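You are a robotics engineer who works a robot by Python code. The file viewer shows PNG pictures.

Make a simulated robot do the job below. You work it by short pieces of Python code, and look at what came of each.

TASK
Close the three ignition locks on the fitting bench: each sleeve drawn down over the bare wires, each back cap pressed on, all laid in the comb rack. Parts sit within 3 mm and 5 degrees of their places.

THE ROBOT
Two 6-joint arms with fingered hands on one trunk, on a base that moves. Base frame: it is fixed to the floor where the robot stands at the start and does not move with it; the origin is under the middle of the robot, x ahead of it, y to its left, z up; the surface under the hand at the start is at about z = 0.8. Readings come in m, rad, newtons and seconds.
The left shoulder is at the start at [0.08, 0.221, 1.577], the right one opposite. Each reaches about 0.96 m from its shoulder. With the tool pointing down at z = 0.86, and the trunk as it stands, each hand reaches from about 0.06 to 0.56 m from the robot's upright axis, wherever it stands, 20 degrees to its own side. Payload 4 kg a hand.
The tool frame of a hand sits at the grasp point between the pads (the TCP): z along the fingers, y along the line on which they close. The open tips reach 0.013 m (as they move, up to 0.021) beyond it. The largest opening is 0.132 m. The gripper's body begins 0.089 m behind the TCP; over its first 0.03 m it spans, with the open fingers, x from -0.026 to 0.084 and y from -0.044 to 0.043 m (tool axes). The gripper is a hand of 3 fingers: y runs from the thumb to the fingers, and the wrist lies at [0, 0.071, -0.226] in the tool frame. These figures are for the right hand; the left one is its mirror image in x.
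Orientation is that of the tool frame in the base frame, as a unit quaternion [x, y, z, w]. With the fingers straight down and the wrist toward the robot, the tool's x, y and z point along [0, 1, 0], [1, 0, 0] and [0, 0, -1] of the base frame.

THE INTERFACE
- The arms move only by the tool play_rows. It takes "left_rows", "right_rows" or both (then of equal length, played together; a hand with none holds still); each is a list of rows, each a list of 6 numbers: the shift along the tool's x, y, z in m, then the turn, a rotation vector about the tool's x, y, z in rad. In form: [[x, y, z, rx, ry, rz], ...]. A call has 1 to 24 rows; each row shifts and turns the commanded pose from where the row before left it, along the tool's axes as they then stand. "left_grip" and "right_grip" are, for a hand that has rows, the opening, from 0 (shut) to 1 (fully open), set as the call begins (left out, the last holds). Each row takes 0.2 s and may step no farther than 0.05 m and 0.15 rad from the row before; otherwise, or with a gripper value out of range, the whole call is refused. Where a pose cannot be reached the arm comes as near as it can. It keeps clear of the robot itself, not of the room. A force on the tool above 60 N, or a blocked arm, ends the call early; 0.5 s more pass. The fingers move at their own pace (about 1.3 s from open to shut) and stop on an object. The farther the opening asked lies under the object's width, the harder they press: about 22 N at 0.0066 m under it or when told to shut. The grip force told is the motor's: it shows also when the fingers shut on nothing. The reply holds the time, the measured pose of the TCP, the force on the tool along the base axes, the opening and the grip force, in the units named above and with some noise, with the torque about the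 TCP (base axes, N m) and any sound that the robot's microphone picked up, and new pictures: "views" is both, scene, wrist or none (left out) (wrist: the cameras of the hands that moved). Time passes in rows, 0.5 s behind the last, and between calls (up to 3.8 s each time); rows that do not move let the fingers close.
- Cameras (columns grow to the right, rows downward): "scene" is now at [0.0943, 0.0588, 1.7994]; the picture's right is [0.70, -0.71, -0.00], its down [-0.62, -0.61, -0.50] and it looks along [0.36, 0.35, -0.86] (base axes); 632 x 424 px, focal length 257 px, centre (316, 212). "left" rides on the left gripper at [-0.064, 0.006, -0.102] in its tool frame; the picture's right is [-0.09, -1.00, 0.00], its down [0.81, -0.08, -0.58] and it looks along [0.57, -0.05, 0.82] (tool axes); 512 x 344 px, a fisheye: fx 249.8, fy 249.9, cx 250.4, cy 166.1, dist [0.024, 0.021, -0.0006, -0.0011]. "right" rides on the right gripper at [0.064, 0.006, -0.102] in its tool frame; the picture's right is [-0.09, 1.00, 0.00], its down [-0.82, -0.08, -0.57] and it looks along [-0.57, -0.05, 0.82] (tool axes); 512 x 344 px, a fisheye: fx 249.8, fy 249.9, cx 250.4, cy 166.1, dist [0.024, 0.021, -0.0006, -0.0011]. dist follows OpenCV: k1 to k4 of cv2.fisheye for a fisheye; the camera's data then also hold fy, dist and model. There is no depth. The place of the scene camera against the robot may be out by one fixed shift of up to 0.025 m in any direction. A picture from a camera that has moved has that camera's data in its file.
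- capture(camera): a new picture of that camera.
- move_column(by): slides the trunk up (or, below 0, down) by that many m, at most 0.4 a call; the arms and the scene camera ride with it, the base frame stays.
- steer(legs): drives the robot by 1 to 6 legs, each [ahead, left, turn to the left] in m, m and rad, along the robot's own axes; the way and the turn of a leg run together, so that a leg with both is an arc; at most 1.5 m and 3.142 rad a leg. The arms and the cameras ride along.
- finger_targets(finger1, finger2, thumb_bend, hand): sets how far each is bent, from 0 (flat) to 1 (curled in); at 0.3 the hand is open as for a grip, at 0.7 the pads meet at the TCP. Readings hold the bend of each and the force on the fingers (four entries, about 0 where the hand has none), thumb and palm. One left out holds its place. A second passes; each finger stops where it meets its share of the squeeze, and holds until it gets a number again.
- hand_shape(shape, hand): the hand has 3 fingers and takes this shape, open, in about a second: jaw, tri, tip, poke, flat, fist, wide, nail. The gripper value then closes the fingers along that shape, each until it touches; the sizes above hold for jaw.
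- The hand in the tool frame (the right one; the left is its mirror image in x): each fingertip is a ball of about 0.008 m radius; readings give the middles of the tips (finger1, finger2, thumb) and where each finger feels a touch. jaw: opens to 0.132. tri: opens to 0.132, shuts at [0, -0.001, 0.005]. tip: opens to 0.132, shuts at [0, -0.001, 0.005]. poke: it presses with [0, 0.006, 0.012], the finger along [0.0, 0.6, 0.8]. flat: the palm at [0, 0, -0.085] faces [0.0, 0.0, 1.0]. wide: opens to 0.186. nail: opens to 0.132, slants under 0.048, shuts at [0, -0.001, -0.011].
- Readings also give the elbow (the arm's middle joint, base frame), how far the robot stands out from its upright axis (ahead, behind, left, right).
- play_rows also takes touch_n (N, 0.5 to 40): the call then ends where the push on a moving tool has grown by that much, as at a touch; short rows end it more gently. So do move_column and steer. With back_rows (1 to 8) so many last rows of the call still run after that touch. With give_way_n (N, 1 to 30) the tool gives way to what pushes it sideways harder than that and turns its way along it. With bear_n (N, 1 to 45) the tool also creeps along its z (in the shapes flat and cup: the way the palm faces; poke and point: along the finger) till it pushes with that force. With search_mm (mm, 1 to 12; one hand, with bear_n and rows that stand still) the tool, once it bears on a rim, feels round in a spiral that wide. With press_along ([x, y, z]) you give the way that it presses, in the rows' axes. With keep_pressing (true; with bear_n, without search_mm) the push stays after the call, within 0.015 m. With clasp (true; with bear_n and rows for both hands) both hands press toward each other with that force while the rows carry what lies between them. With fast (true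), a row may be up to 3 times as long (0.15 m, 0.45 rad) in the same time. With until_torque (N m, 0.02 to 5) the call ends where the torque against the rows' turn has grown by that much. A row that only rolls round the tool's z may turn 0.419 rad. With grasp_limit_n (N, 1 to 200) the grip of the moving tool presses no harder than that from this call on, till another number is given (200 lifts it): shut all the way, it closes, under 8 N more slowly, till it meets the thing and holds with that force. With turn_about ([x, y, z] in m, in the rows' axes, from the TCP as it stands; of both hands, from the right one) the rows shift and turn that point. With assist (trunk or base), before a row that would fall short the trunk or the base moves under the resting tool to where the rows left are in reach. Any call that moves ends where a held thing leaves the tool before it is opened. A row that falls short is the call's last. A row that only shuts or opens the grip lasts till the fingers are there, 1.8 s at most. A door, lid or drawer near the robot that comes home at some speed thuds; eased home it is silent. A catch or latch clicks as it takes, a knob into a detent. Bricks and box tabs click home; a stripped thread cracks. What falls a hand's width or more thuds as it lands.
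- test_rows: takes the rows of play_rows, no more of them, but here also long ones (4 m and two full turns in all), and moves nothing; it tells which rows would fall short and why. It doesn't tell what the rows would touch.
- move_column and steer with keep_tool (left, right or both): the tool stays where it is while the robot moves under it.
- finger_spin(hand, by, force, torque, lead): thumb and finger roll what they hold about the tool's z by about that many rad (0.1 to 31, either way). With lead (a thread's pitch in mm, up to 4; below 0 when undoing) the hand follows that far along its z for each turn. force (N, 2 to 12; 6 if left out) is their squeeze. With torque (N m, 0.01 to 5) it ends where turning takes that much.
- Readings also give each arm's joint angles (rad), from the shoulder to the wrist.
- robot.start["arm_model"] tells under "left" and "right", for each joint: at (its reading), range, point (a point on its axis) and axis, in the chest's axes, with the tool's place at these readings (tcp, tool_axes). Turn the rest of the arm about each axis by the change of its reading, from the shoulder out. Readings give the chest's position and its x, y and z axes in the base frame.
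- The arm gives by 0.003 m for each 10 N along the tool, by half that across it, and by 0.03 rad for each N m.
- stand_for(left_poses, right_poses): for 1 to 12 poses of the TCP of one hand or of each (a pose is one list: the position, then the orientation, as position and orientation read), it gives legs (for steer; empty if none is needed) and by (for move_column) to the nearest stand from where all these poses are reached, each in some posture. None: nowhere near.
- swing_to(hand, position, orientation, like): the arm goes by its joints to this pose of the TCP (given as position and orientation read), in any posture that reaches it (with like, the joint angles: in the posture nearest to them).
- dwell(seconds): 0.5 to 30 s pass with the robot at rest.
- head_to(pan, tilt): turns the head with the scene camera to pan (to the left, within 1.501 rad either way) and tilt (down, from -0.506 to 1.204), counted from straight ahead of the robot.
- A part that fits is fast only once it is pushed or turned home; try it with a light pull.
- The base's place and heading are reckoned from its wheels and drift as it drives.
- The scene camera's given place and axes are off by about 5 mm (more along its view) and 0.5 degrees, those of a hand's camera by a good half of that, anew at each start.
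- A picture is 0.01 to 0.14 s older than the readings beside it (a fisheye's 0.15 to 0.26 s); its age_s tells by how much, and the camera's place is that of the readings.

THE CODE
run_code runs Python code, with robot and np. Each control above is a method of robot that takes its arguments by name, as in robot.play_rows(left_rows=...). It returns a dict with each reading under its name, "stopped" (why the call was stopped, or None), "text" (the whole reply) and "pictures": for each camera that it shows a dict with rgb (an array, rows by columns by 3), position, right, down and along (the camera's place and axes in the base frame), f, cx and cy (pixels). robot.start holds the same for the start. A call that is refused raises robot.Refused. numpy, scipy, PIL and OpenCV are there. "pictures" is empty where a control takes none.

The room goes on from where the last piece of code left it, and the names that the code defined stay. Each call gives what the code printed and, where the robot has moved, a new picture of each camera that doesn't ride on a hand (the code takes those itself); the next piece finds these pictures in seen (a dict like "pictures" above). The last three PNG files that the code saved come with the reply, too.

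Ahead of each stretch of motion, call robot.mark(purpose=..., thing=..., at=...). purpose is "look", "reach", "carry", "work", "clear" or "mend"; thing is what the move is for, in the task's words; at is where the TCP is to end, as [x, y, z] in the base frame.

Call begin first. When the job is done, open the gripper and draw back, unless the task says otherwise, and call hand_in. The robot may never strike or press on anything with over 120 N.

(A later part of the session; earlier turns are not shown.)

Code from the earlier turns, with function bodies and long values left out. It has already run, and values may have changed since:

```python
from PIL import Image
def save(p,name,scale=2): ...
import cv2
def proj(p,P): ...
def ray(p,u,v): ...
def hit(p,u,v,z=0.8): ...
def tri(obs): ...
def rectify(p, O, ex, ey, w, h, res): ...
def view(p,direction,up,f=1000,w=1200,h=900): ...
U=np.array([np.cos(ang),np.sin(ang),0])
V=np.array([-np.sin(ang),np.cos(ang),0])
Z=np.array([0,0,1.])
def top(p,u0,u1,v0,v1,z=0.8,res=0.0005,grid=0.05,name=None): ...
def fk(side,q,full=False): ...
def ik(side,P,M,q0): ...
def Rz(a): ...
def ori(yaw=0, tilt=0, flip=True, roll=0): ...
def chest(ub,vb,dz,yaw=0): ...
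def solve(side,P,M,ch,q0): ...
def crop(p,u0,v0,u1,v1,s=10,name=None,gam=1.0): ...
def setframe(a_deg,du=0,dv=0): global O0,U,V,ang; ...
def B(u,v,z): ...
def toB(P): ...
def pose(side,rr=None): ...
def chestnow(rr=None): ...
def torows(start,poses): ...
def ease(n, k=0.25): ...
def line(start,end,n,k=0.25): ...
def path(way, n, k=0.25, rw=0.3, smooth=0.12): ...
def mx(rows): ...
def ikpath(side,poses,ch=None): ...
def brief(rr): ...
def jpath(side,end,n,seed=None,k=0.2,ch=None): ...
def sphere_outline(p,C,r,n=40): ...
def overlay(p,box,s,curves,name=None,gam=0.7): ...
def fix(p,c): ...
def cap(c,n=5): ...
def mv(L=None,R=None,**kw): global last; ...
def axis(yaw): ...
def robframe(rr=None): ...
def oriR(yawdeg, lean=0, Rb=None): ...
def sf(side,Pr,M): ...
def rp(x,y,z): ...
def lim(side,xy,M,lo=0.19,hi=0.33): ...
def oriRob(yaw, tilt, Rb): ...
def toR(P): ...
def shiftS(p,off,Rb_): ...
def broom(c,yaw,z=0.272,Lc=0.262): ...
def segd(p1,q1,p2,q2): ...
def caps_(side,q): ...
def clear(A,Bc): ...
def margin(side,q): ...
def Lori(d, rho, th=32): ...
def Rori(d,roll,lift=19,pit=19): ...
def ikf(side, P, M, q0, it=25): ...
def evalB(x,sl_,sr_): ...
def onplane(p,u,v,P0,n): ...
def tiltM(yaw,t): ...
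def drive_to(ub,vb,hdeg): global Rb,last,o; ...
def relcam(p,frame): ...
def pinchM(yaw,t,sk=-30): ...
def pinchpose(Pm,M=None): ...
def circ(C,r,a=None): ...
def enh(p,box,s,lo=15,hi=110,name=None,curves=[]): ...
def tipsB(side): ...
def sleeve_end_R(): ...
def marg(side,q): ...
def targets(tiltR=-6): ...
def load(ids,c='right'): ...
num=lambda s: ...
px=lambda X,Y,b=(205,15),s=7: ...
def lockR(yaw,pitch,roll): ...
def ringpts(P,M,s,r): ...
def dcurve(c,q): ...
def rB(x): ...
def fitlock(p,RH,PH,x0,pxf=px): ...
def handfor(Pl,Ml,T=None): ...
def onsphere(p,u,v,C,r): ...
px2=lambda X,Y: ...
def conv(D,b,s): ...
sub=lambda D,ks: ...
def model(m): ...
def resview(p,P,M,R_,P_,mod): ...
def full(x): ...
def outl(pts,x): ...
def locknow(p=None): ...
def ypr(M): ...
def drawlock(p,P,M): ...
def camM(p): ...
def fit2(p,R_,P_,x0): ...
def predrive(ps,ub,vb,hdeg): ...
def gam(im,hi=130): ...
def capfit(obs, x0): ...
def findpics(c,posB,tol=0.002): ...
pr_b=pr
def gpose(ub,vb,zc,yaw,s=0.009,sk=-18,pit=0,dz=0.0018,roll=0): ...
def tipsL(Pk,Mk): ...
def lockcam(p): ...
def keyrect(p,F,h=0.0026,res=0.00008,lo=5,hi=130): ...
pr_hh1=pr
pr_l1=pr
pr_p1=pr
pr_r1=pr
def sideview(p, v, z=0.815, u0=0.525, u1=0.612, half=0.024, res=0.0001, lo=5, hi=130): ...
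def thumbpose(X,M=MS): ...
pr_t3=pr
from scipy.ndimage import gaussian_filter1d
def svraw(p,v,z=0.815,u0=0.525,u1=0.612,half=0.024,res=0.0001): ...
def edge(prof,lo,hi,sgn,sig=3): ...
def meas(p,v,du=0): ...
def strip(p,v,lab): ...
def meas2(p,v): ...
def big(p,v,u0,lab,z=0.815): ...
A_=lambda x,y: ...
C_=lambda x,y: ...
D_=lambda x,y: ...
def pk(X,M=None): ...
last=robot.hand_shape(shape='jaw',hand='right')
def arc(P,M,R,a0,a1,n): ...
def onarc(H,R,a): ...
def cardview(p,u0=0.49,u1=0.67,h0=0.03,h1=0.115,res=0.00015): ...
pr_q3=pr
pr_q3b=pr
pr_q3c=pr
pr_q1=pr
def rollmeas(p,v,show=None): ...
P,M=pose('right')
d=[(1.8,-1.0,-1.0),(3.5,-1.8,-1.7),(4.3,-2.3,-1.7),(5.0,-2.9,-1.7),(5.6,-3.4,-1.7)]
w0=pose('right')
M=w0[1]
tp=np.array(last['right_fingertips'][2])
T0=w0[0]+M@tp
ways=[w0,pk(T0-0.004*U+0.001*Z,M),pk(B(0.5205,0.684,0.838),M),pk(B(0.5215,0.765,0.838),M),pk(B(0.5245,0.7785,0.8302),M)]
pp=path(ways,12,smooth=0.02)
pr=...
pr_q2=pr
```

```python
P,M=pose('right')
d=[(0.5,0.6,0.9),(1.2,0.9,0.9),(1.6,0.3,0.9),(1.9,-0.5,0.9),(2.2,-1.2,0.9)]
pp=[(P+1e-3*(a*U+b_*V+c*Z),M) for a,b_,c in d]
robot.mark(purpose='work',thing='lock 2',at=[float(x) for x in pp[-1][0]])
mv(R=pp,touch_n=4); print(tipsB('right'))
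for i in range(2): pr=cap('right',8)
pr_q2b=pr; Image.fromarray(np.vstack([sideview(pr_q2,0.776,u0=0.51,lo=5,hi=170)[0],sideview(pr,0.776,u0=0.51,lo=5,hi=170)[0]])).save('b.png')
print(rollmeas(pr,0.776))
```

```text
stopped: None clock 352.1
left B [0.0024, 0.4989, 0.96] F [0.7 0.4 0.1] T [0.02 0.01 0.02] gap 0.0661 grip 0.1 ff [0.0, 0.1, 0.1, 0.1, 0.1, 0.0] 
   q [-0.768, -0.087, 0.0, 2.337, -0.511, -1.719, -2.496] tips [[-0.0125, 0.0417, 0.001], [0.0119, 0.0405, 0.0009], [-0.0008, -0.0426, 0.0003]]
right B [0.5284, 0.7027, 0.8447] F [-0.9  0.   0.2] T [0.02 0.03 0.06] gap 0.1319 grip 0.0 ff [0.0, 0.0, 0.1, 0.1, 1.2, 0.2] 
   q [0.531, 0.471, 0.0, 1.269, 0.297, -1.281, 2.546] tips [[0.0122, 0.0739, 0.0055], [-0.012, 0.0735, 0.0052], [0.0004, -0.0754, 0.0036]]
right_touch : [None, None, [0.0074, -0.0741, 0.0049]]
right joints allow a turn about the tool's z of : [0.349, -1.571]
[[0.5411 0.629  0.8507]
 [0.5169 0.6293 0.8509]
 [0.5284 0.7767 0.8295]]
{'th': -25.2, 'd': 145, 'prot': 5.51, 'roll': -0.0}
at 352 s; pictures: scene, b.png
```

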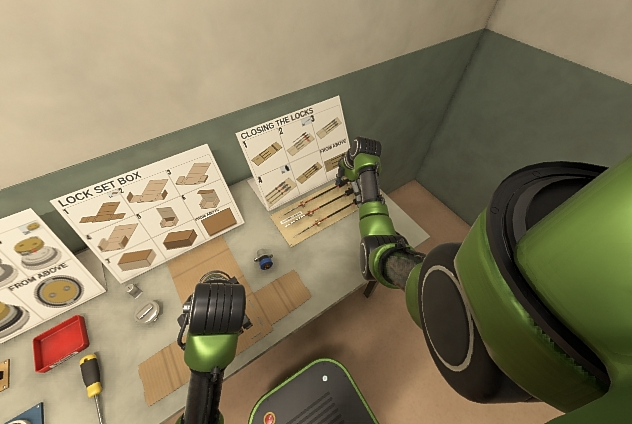

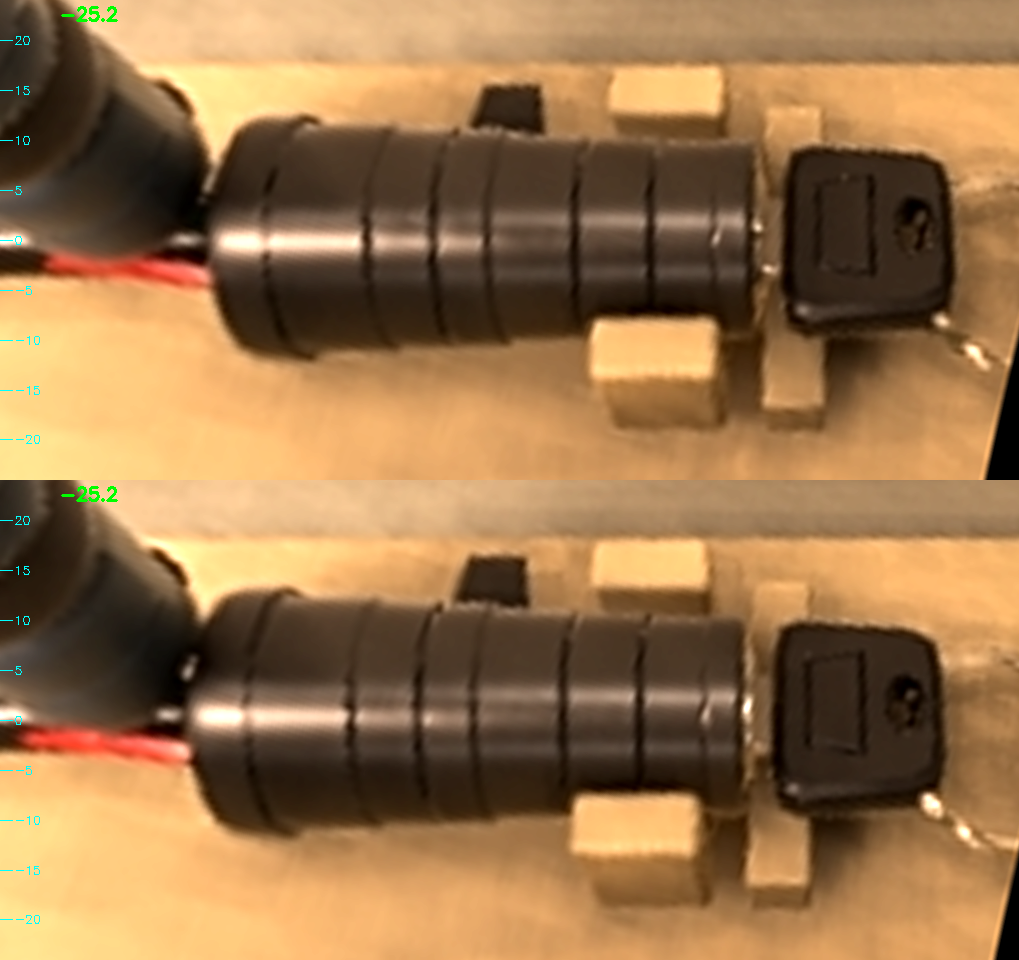

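```python
P,M=pose('right')
d=[(0.1,-0.4,0),(0.15,-0.8,0),(0.2,-1.1,0)]
pp=[(P+1e-3*(a*U+b_*V+c*Z),M) for a,b_,c in d]
mv(R=pp,touch_n=4); print(tipsB('right'))
for i in range(2): pr=cap('right',8)
pr_q2c=pr; Image.fromarray(np.vstack([sideview(pr_q2,0.776,u0=0.51,lo=5,hi=170)[0],sideview(pr,0.776,u0=0.51,lo=5,hi=170)[0]])).save('b.png')
print(rollmeas(pr,0.776))
```

```text
stopped: None clock 352.8
left B [0.0025, 0.4989, 0.9599] F [ 0.1 -0.3 -0.1] T [0. 0. 0.] gap 0.0661 grip 0.2 ff [0.1, 0.0, 0.1, 0.0, 0.1, 0.0] 
   q [-0.768, -0.087, 0.0, 2.337, -0.511, -1.719, -2.496] tips [[-0.0125, 0.0417, 0.001], [0.0119, 0.0405, 0.0009], [-0.0008, -0.0426, 0.0003]]
right B [0.529, 0.7018, 0.8454] F [-1.2  0.9  0.3] T [0.06 0.04 0.16] gap 0.1318 grip 0.0 ff [0.1, 0.1, 0.1, 0.1, 1.6, 0.0] 
   q [0.532, 0.469, 0.0, 1.272, 0.298, -1.283, 2.545] tips [[0.0122, 0.0739, 0.0055], [-0.012, 0.0735, 0.0052], [0.0004, -0.0754, 0.0036]]
right_touch : [None, None, [0.0069, -0.0759, 0.0047]]
right joints allow a turn about the tool's z of : [0.349, -1.571]
[[0.5418 0.6281 0.8514]
 [0.5176 0.6283 0.8516]
 [0.5289 0.7758 0.8302]]
{'th': -25.2, 'd': 146, 'prot': 5.6, 'roll': 0.7}
at 353 s; pictures: scene, b.png
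```

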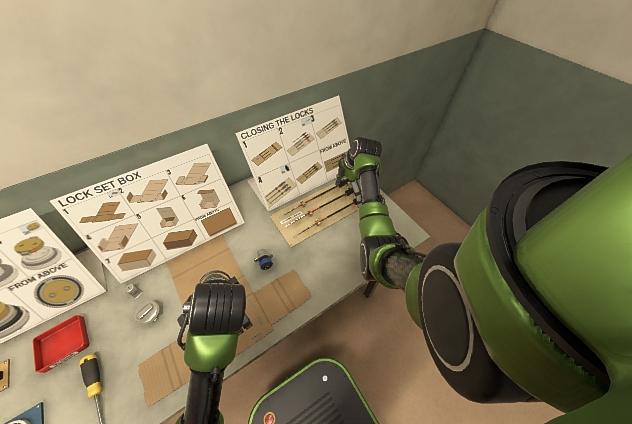

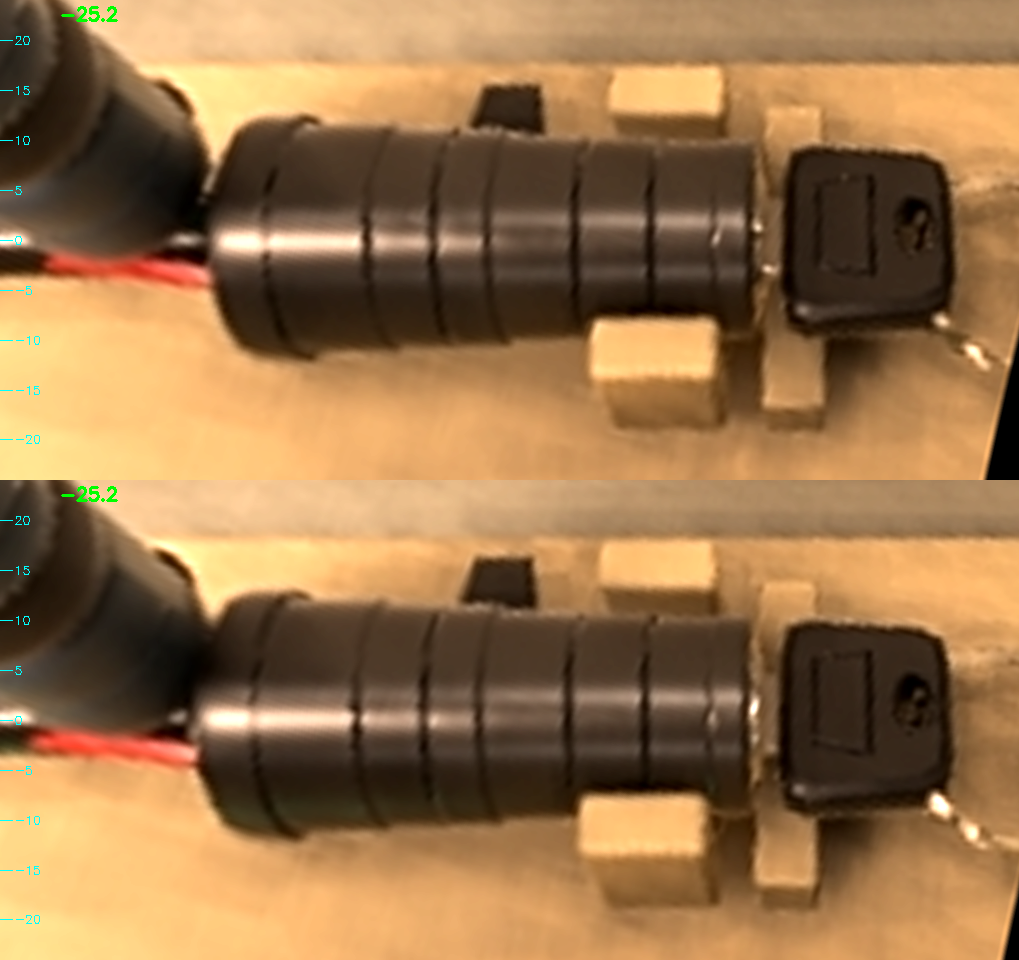

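```python
tp=np.array(last['right_fingertips'][2]); print(tp)
P0=pose('right'); M0=P0[1]
w=[P0,(P0[0]-0.006*U+0.003*Z,M0),(P0[0]-0.009*U+0.016*Z-0.002*V,M0),(P0[0]-0.010*U+0.022*Z-0.022*V,M0)]
robot.mark(purpose='clear',thing='ignition lock',at=[float(x) for x in w[-1][0]])
mv(R=path(w,7,smooth=0.06))
print(tipsB('right'))
pr=cap('right',7); print(toB(pr['position']))
for v in (0.776,0.724,0.672):
    try: print(v,rollmeas(pr,v))
    except Exception as e: print(v,e)
Image.fromarray(np.vstack([sideview(pr,v,u0=0.50)[0] for v in (0.776,0.724,0.672)])).save('sv.png')
top(pr,0.40,0.66,0.62,0.84,z=0.815,res=0.00025,grid=0.02,name='top.png')
```

```text
[ 0.0004 -0.0754  0.0036]
stopped: None clock 354.7
left B [0.0026, 0.4989, 0.9599] F [-0.7  0.3 -0.5] T [ 0.01 -0.02 -0.02] gap 0.0661 grip 0.0 ff [0.0, 0.0, 0.1, 0.0, 0.0, 0.1] 
   q [-0.768, -0.087, 0.0, 2.337, -0.51, -1.719, -2.496] tips [[-0.0125, 0.0417, 0.001], [0.0119, 0.0405, 0.0009], [-0.0008, -0.0426, 0.0003]]
right B [0.5179, 0.6806, 0.8683] F [0.2 0.4 0.6] T [-0.02 -0.01 -0.02] gap 0.1318 grip 0.0 ff [0.1, 0.0, 0.0, 0.0, 0.0, 0.0] 
   q [0.538, 0.407, 0.0, 1.433, 0.291, -1.377, 2.571] tips [[0.0122, 0.0739, 0.0055], [-0.012, 0.0735, 0.0052], [0.0004, -0.0754, 0.0036]]
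right joints allow a turn about the tool's z of : [0.349, -1.396]
[[0.5304 0.6068 0.8743]
 [0.5062 0.6071 0.8744]
 [0.518  0.7545 0.8531]]
[0.5834 0.6909 0.967 ]
0.776 {'th': -29.2, 'd': 174, 'prot': 4.51, 'roll': -4.1}
0.724 {'th': -12.3, 'd': 156, 'prot': 4.94, 'roll': -17.6}
0.672 {'th': 7.1, 'd': 153, 'prot': 6.72, 'roll': -19.6}
at 355 s; pictures: scene, sv.png, top.png
```

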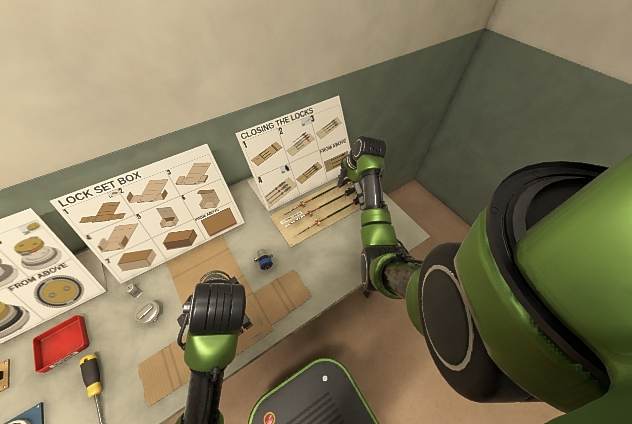

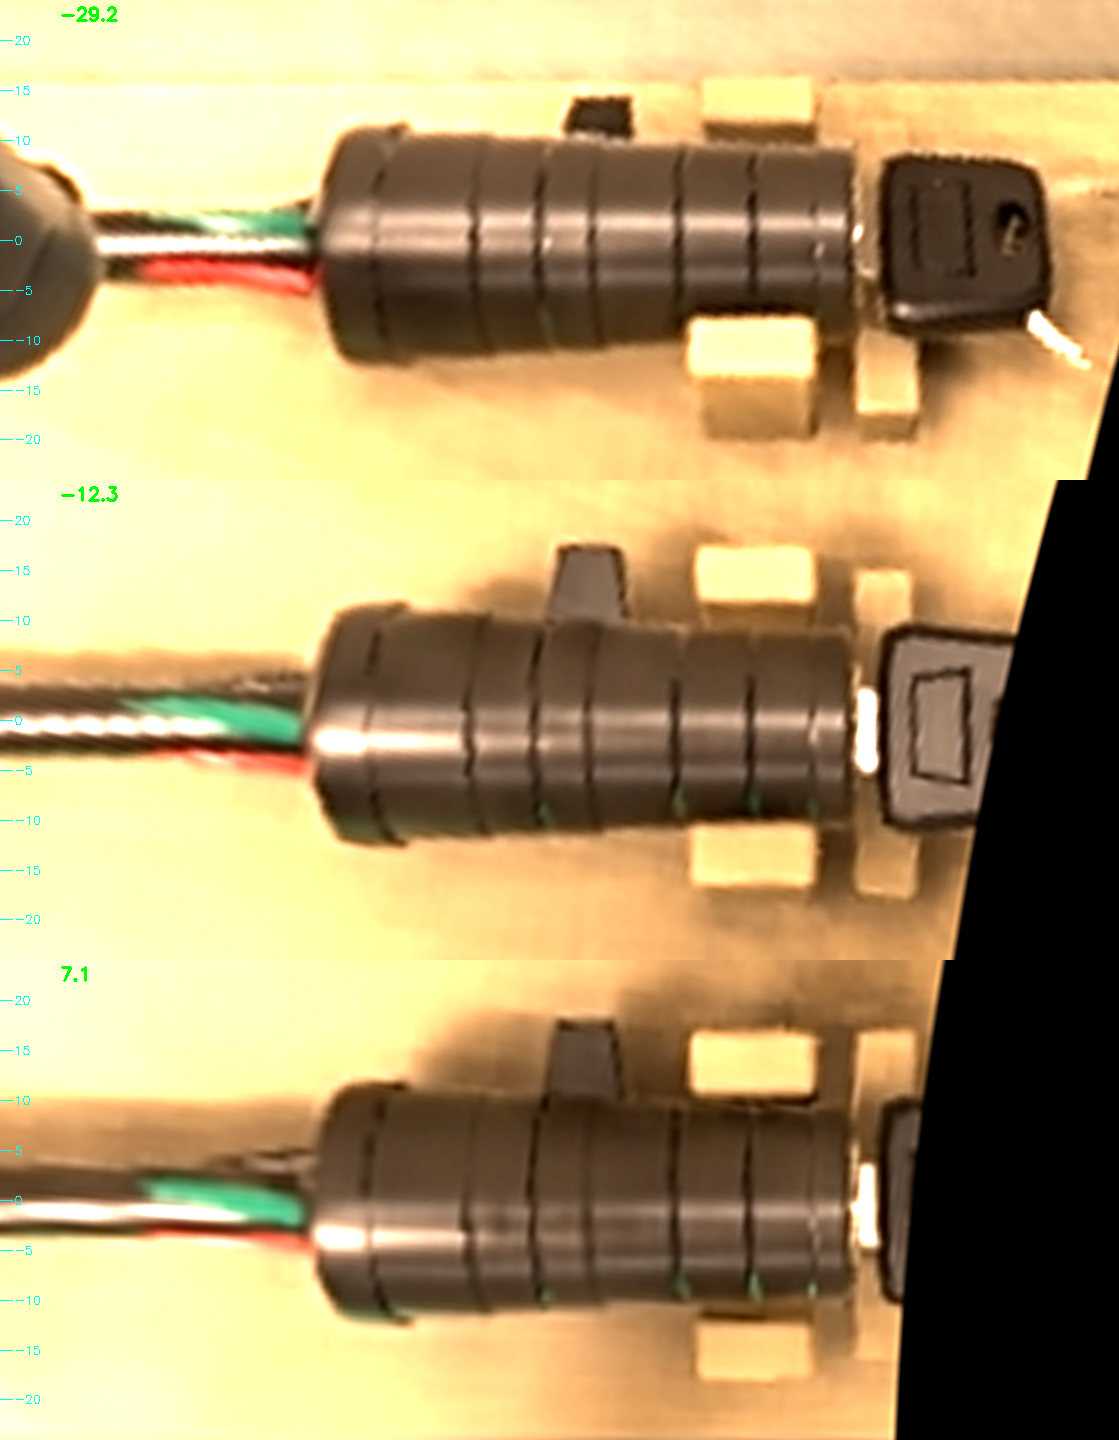

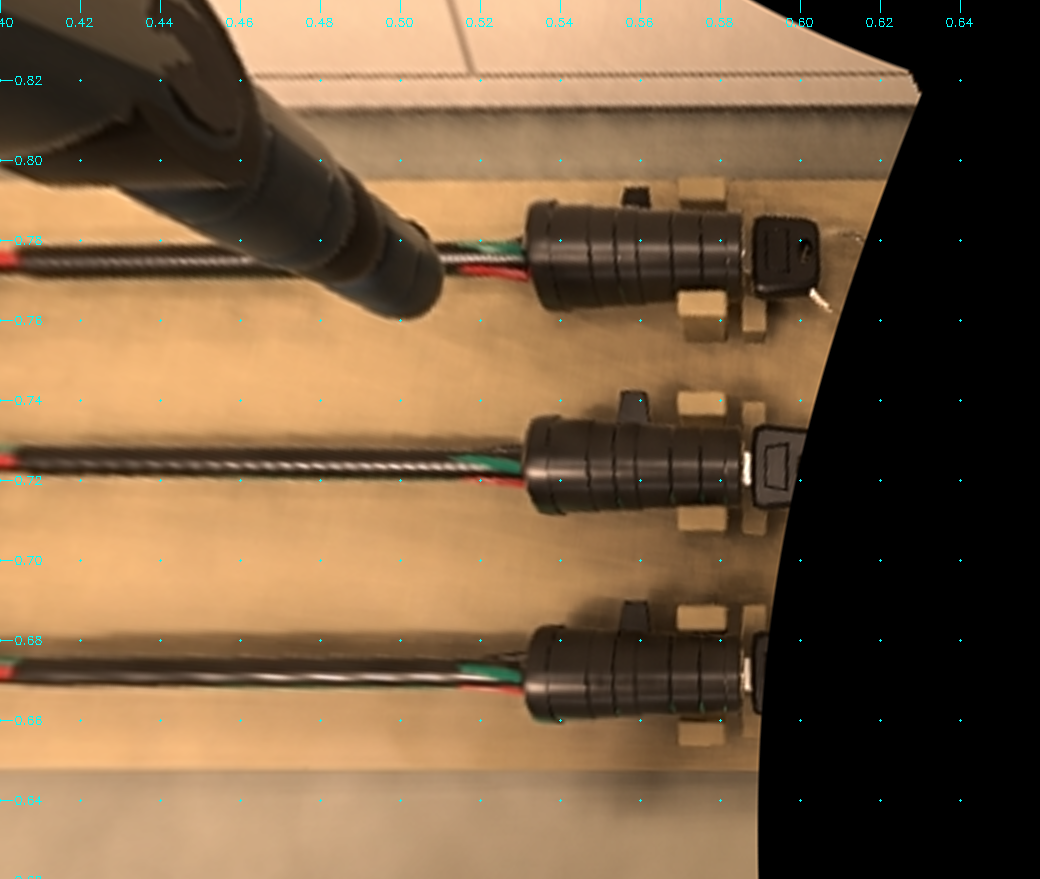

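```python
P0=pose('right'); M0=P0[1]
T=(P0[0]-0.045*V+0.002*Z,M0)
robot.mark(purpose='clear',thing='ignition lock',at=[float(x) for x in T[0]])
mv(R=line(P0,T,4))
pr2=cap('right',9); print(toB(pr2['position']))
for v in (0.776,0.724,0.672):
    try: print(v,rollmeas(pr2,v))
    except Exception as e: print(v,e)
Image.fromarray(np.vstack([sideview(pr2,v,u0=0.50)[0] for v in (0.776,0.724,0.672)])).save('sv.png')
Image.fromarray(cv2.resize(pr2['rgb'],None,fx=2.5,fy=2.5,interpolation=cv2.INTER_CUBIC).astype(np.uint8)).save('r.png')
```

```text
stopped: None clock 356.1
left B [0.0025, 0.4989, 0.9599] F [ 0.4 -0.2 -0.4] T [-0.01 -0.01 -0.01] gap 0.0661 grip 0.0 ff [0.1, 0.0, 0.0, 0.0, 0.1, 0.0] 
   q [-0.766, -0.086, 0.0, 2.335, -0.51, -1.719, -2.496] tips [[-0.0125, 0.0417, 0.001], [0.0119, 0.0405, 0.0009], [-0.0008, -0.0426, 0.0003]]
right B [0.5189, 0.6341, 0.8686] F [ 0.1  0.5 -0.3] T [ 0.01 -0.01 -0.02] gap 0.1318 grip 0.0 ff [0.0, 0.1, 0.0, 0.0, 0.1, 0.0] 
   q [0.59, 0.305, 0.0, 1.59, 0.312, -1.445, 2.539] tips [[0.0122, 0.0739, 0.0055], [-0.012, 0.0735, 0.0052], [0.0004, -0.0754, 0.0036]]
right joints allow a turn about the tool's z of : [0.349, -1.047]
[0.5839 0.6441 0.9692]
0.776 {'th': -40.6, 'd': 203, 'prot': 2.63, 'roll': -4.2}
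0.724 {'th': -27.4, 'd': 174, 'prot': 6.75, 'roll': 15.1}
0.672 {'th': -10.3, 'd': 157, 'prot': 4.99, 'roll': -19.3}
at 356 s; pictures: scene, sv.png, r.png
```

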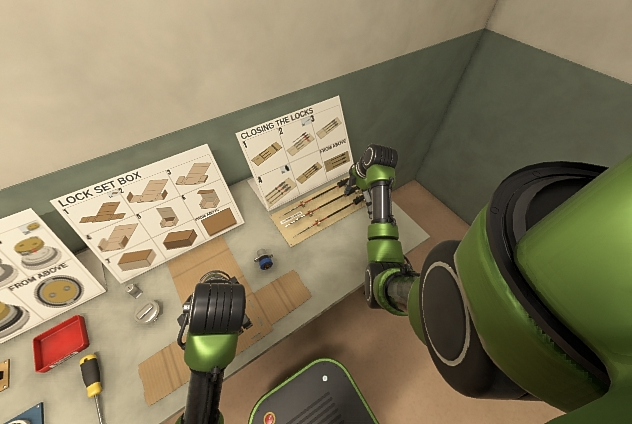

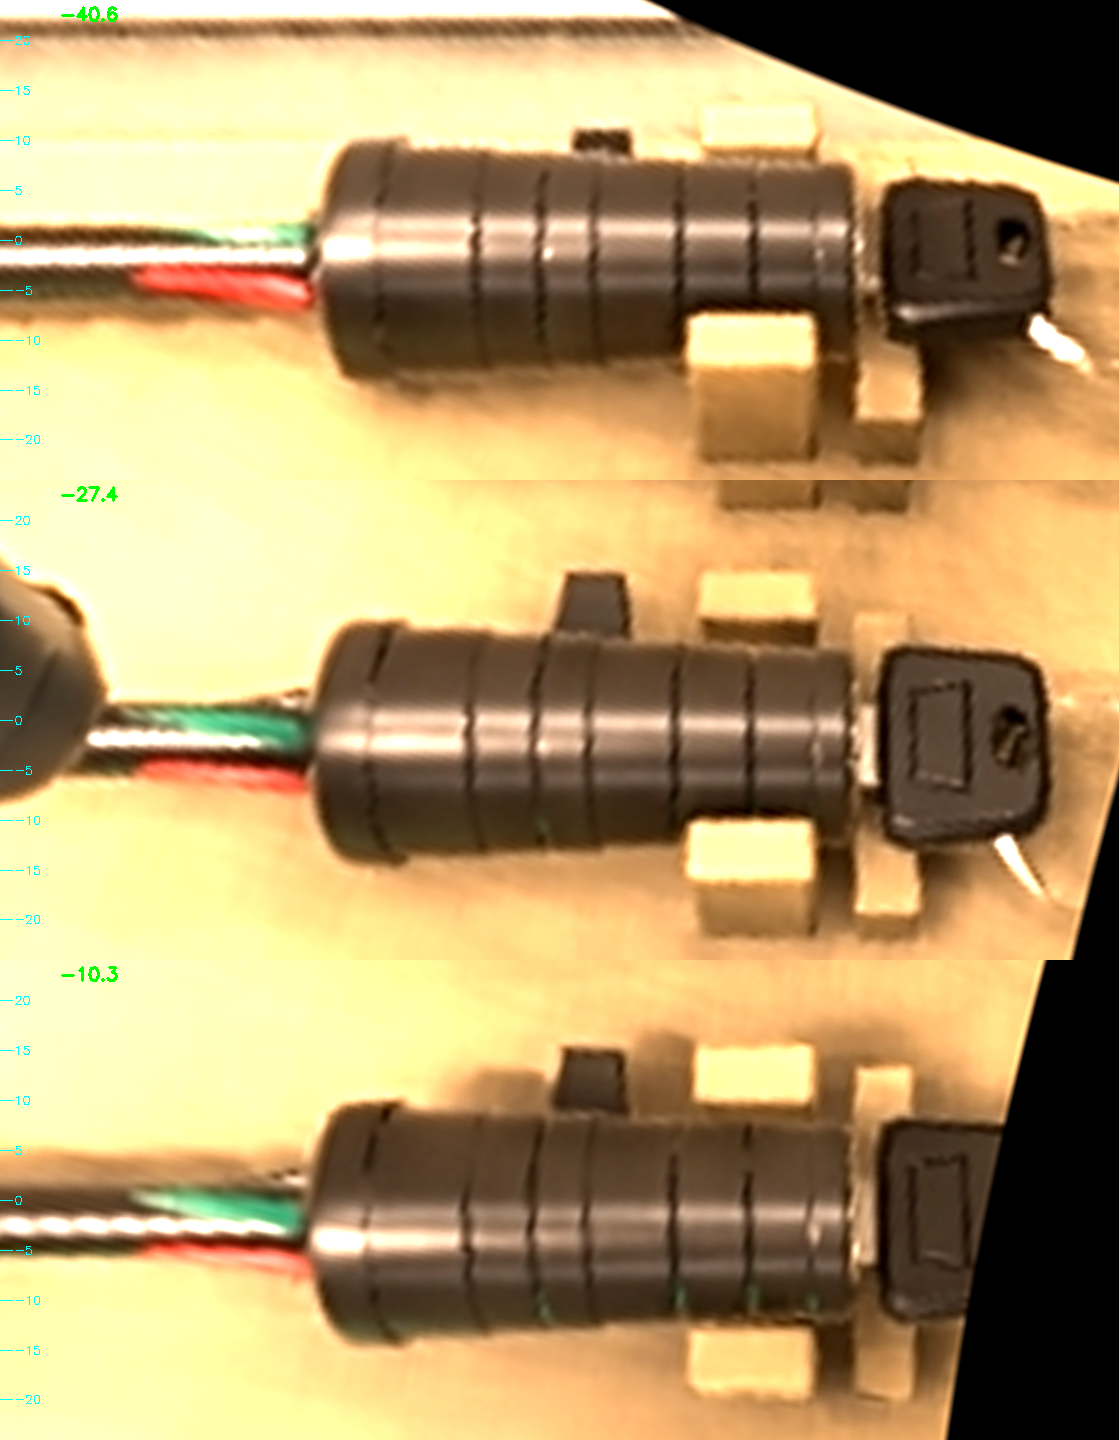

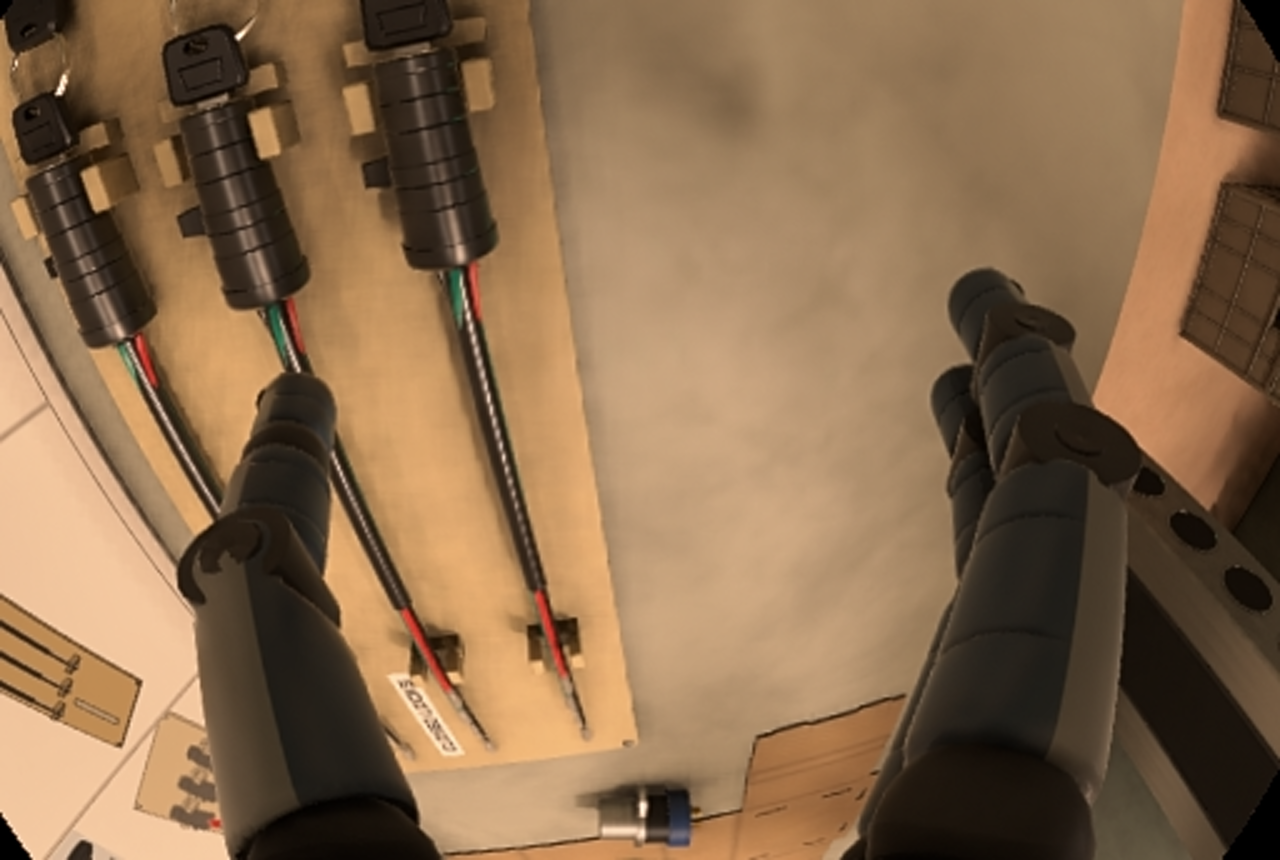

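```python
P0=pose('right'); M0=P0[1]
T=(P0[0]-0.052*V+0.001*Z,M0)
robot.mark(purpose='clear',thing='ignition lock',at=[float(x) for x in T[0]])
mv(R=line(P0,T,4))
pr3=cap('right',9); print(toB(pr3['position']))
for v in (0.776,0.724,0.672):
    try: print(v,rollmeas(pr3,v))
    except Exception as e: print(v,e)
Image.fromarray(np.vstack([sideview(pr3,v,u0=0.52,u1=0.65)[0] for v in (0.776,0.724,0.672)])).save('sv.png')
Image.fromarray(cv2.resize(pr3['rgb'],None,fx=2.5,fy=2.5,interpolation=cv2.INTER_CUBIC).astype(np.uint8)).save('r.png')
```

```text
stopped: None clock 357.3
left B [0.0026, 0.4988, 0.96] F [0.1 0.2 0.6] T [ 0.05 -0.03 -0.01] gap 0.0661 grip 0.1 ff [0.1, 0.0, 0.0, 0.1, 0.1, 0.1] 
   q [-0.766, -0.086, 0.0, 2.335, -0.51, -1.719, -2.498] tips [[-0.0125, 0.0417, 0.001], [0.0119, 0.0405, 0.0009], [-0.0008, -0.0426, 0.0003]]
right B [0.5182, 0.5833, 0.8712] F [ 1.   0.8 -0.5] T [ 0.01  0.01 -0.01] gap 0.1318 grip 0.1 ff [0.0, 0.0, 0.0, 0.0, 0.1, 0.0] 
   q [0.656, 0.202, 0.0, 1.738, 0.34, -1.508, 2.494] tips [[0.0122, 0.0739, 0.0055], [-0.012, 0.0735, 0.0052], [0.0004, -0.0754, 0.0036]]
right joints allow a turn about the tool's z of : [0.524, -0.873]
[0.5838 0.5933 0.9717]
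code218:6: RuntimeWarning: invalid value encountered in scalar divide
  g=sgn*gaussian_filter1d(prof,sig,order=1); i=lo+np.argmax(g[lo:hi]); a,b_,c=g[i-1:i+2]; return i+0.5*(a-c)/(a-2*b_+c)
0.776 cannot convert float NaN to integer
0.724 {'th': -39.8, 'd': 204, 'prot': 5.06, 'roll': 9.7}
0.672 {'th': -26.7, 'd': 175, 'prot': 5.0, 'roll': -3.3}
at 357 s; pictures: scene, sv.png, r.png
```

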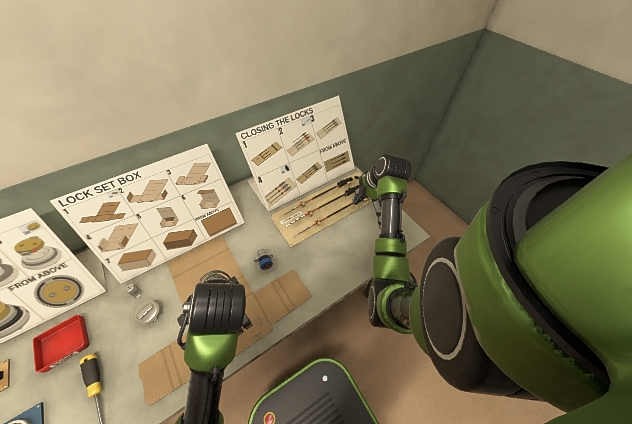

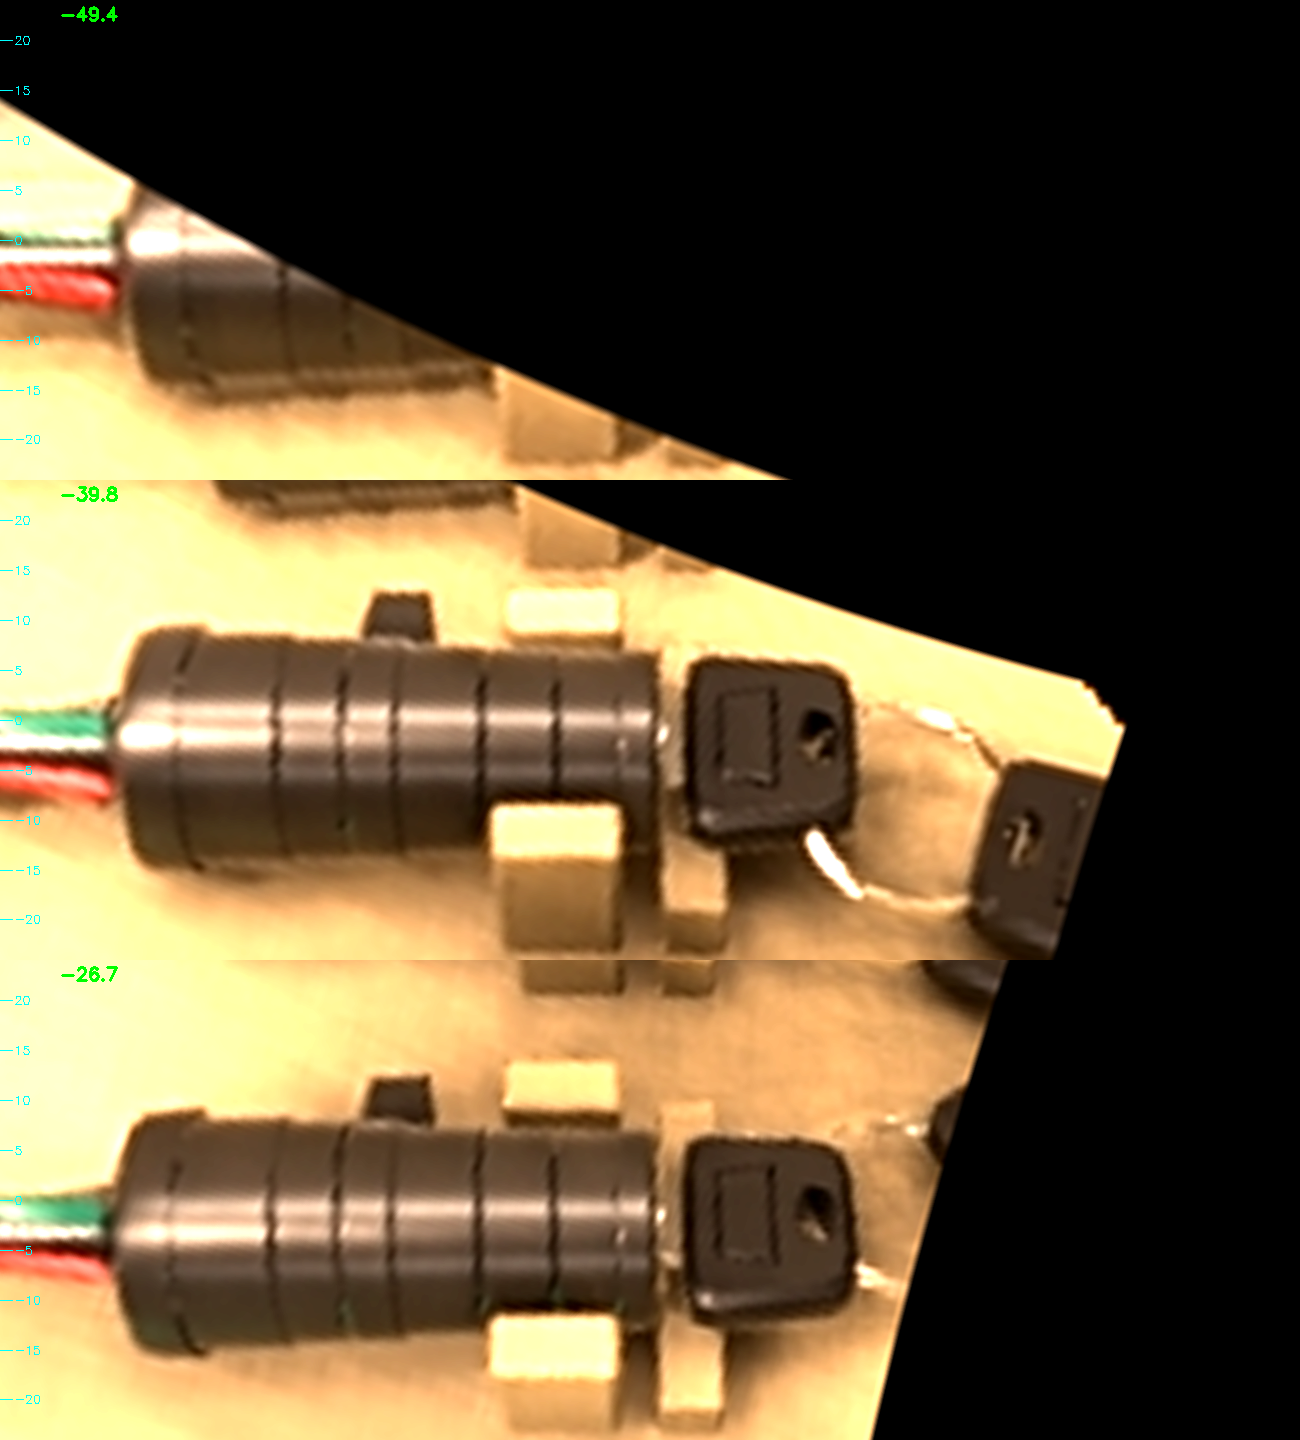

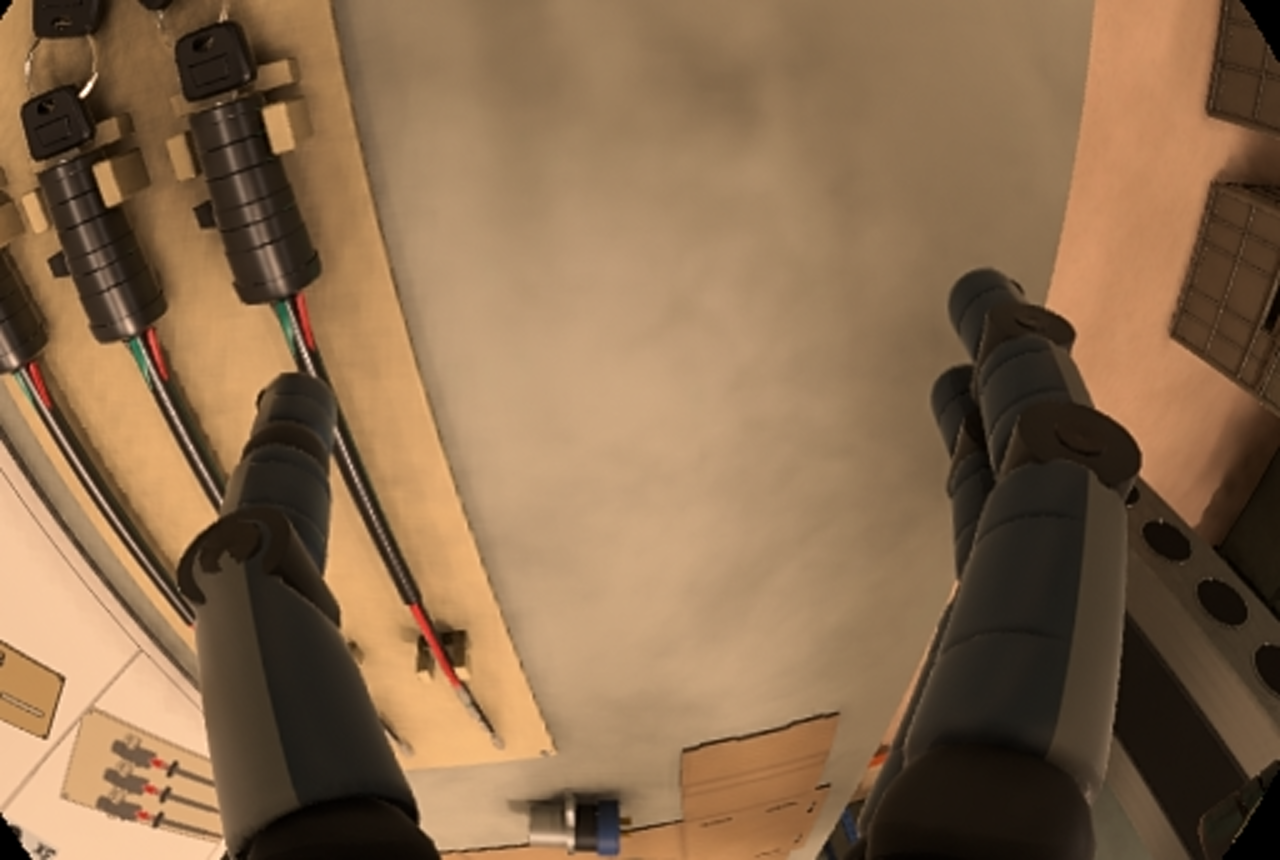

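```python
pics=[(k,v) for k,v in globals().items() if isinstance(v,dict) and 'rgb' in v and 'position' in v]
for k,v in pics:
    q=toB(np.array(v['position']))
    if q[0]>0.5 and v['rgb'].shape[0]==344: print(k,q,np.round([np.dot(v['along'],a) for a in (U,V,Z)],2))
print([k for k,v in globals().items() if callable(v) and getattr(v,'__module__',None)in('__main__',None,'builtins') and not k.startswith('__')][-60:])
```

```text
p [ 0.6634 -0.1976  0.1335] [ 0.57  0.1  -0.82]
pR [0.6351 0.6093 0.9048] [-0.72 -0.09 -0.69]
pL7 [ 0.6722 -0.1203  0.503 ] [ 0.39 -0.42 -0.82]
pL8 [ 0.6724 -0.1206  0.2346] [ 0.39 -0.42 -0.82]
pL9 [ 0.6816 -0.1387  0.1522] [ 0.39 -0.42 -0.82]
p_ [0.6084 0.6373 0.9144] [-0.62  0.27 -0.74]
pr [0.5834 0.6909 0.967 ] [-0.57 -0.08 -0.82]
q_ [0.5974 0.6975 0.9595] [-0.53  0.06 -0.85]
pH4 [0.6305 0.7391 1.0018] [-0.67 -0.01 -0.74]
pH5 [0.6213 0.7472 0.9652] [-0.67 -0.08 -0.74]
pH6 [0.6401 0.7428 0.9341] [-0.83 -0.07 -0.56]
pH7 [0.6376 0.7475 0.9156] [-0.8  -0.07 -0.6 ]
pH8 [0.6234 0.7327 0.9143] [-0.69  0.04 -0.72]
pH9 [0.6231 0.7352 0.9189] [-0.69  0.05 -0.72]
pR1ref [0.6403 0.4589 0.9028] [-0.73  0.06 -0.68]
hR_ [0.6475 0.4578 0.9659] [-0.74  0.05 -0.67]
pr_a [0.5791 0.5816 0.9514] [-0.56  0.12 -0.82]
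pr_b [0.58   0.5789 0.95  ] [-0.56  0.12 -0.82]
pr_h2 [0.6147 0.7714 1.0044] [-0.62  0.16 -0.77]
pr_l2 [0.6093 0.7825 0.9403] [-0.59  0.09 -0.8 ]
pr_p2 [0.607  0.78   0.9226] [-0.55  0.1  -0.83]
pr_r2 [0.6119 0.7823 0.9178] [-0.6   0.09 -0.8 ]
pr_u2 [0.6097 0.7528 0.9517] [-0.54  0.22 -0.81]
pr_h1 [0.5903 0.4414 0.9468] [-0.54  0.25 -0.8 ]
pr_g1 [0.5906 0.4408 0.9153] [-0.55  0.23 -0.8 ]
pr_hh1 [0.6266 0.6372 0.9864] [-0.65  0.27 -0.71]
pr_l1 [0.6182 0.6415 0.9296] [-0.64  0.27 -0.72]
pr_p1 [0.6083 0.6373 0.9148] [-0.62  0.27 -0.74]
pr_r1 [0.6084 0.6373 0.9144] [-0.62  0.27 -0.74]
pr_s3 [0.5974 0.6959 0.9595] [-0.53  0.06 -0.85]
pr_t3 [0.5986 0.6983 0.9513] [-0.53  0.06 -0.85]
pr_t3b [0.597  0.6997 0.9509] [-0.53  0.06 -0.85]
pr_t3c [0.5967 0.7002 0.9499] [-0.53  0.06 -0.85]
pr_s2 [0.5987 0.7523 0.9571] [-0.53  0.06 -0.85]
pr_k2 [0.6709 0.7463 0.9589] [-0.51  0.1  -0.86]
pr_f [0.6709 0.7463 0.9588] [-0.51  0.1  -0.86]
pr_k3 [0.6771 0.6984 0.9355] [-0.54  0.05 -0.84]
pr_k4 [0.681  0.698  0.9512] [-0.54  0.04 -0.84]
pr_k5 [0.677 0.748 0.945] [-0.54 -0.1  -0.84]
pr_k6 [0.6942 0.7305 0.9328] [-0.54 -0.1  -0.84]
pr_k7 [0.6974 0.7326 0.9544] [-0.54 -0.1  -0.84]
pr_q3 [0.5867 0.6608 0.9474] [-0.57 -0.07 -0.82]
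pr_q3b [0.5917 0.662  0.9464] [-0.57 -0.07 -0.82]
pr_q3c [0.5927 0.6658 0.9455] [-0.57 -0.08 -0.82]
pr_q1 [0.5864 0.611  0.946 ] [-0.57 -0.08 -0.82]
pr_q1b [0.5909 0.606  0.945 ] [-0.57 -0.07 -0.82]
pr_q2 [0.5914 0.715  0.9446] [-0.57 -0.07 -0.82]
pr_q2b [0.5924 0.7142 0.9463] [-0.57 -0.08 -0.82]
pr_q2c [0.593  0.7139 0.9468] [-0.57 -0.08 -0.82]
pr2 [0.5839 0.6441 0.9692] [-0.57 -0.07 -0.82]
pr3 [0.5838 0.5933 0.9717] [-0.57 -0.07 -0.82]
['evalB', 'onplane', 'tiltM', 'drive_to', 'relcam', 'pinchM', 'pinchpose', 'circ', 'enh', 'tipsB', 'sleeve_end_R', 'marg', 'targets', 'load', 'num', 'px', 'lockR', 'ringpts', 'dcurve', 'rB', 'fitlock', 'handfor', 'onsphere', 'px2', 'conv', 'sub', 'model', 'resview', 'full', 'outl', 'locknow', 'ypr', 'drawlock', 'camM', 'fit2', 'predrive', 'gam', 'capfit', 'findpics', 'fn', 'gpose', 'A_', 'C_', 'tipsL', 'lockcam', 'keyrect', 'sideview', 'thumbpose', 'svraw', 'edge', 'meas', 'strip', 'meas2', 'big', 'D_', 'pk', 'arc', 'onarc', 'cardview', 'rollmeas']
at 357 s; pictures: none, as the robot has not moved
```

```python
ims=[]
for k in ['pr_k2','pr_k4','pr_k5','pr_k7']:
    im=top(globals()[k],0.53,0.70,0.63,0.83,z=0.808,res=0.0003,grid=0.02); cv2.putText(im,k,(200,60),0,0.8,(0,0,255),2); ims.append(im)
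Image.fromarray(np.vstack([np.hstack(ims[:2]),np.hstack(ims[2:])]).astype(np.uint8)).save('keys.png')
for k in ['pr_s3','pr_t3','pr_t3b','pr_t3c','pr_s2','pr_q3','pr_q3b','pr_q3c','pr_q1','pr_q1b','pr_q2','pr_q2b','pr_q2c','pr','pr2','pr3']:
    out=[]
    for v in (0.776,0.724,0.672):
        try:
            r=rollmeas(globals()[k],v); out.append((r['th'],r['roll']) if r['th']<-20 else None)
        except Exception as e: out.append(None)
    print(k,out)
```

```text
pr_s3 [(-29.0, -5.5), None, None]
pr_t3 [(-29.7, -4.9), None, None]
pr_t3b [(-29.3, -4.9), None, None]
pr_t3c [(-29.3, -4.5), None, None]
pr_s2 [None, None, None]
pr_q3 [(-41.0, -4.2), (-25.5, 12.2), None]
pr_q3b [(-41.0, -5.1), (-25.3, 7.8), None]
pr_q3c [(-40.2, -5.5), (-24.0, 3.4), None]
pr_q1 [None, (-40.8, 1.2), (-25.0, -2.0)]
pr_q1b [None, (-42.2, 2.4), (-26.9, 0.5)]
pr_q2 [(-25.2, -3.2), None, None]
pr_q2b [(-25.2, -0.0), None, None]
pr_q2c [(-25.2, 0.7), None, None]
pr [(-29.2, -4.1), None, None]
pr2 [(-40.6, -4.2), (-27.4, 15.1), None]
pr3 [None, (-39.8, 9.7), (-26.7, -3.3)]
at 357 s; pictures: keys.png
```

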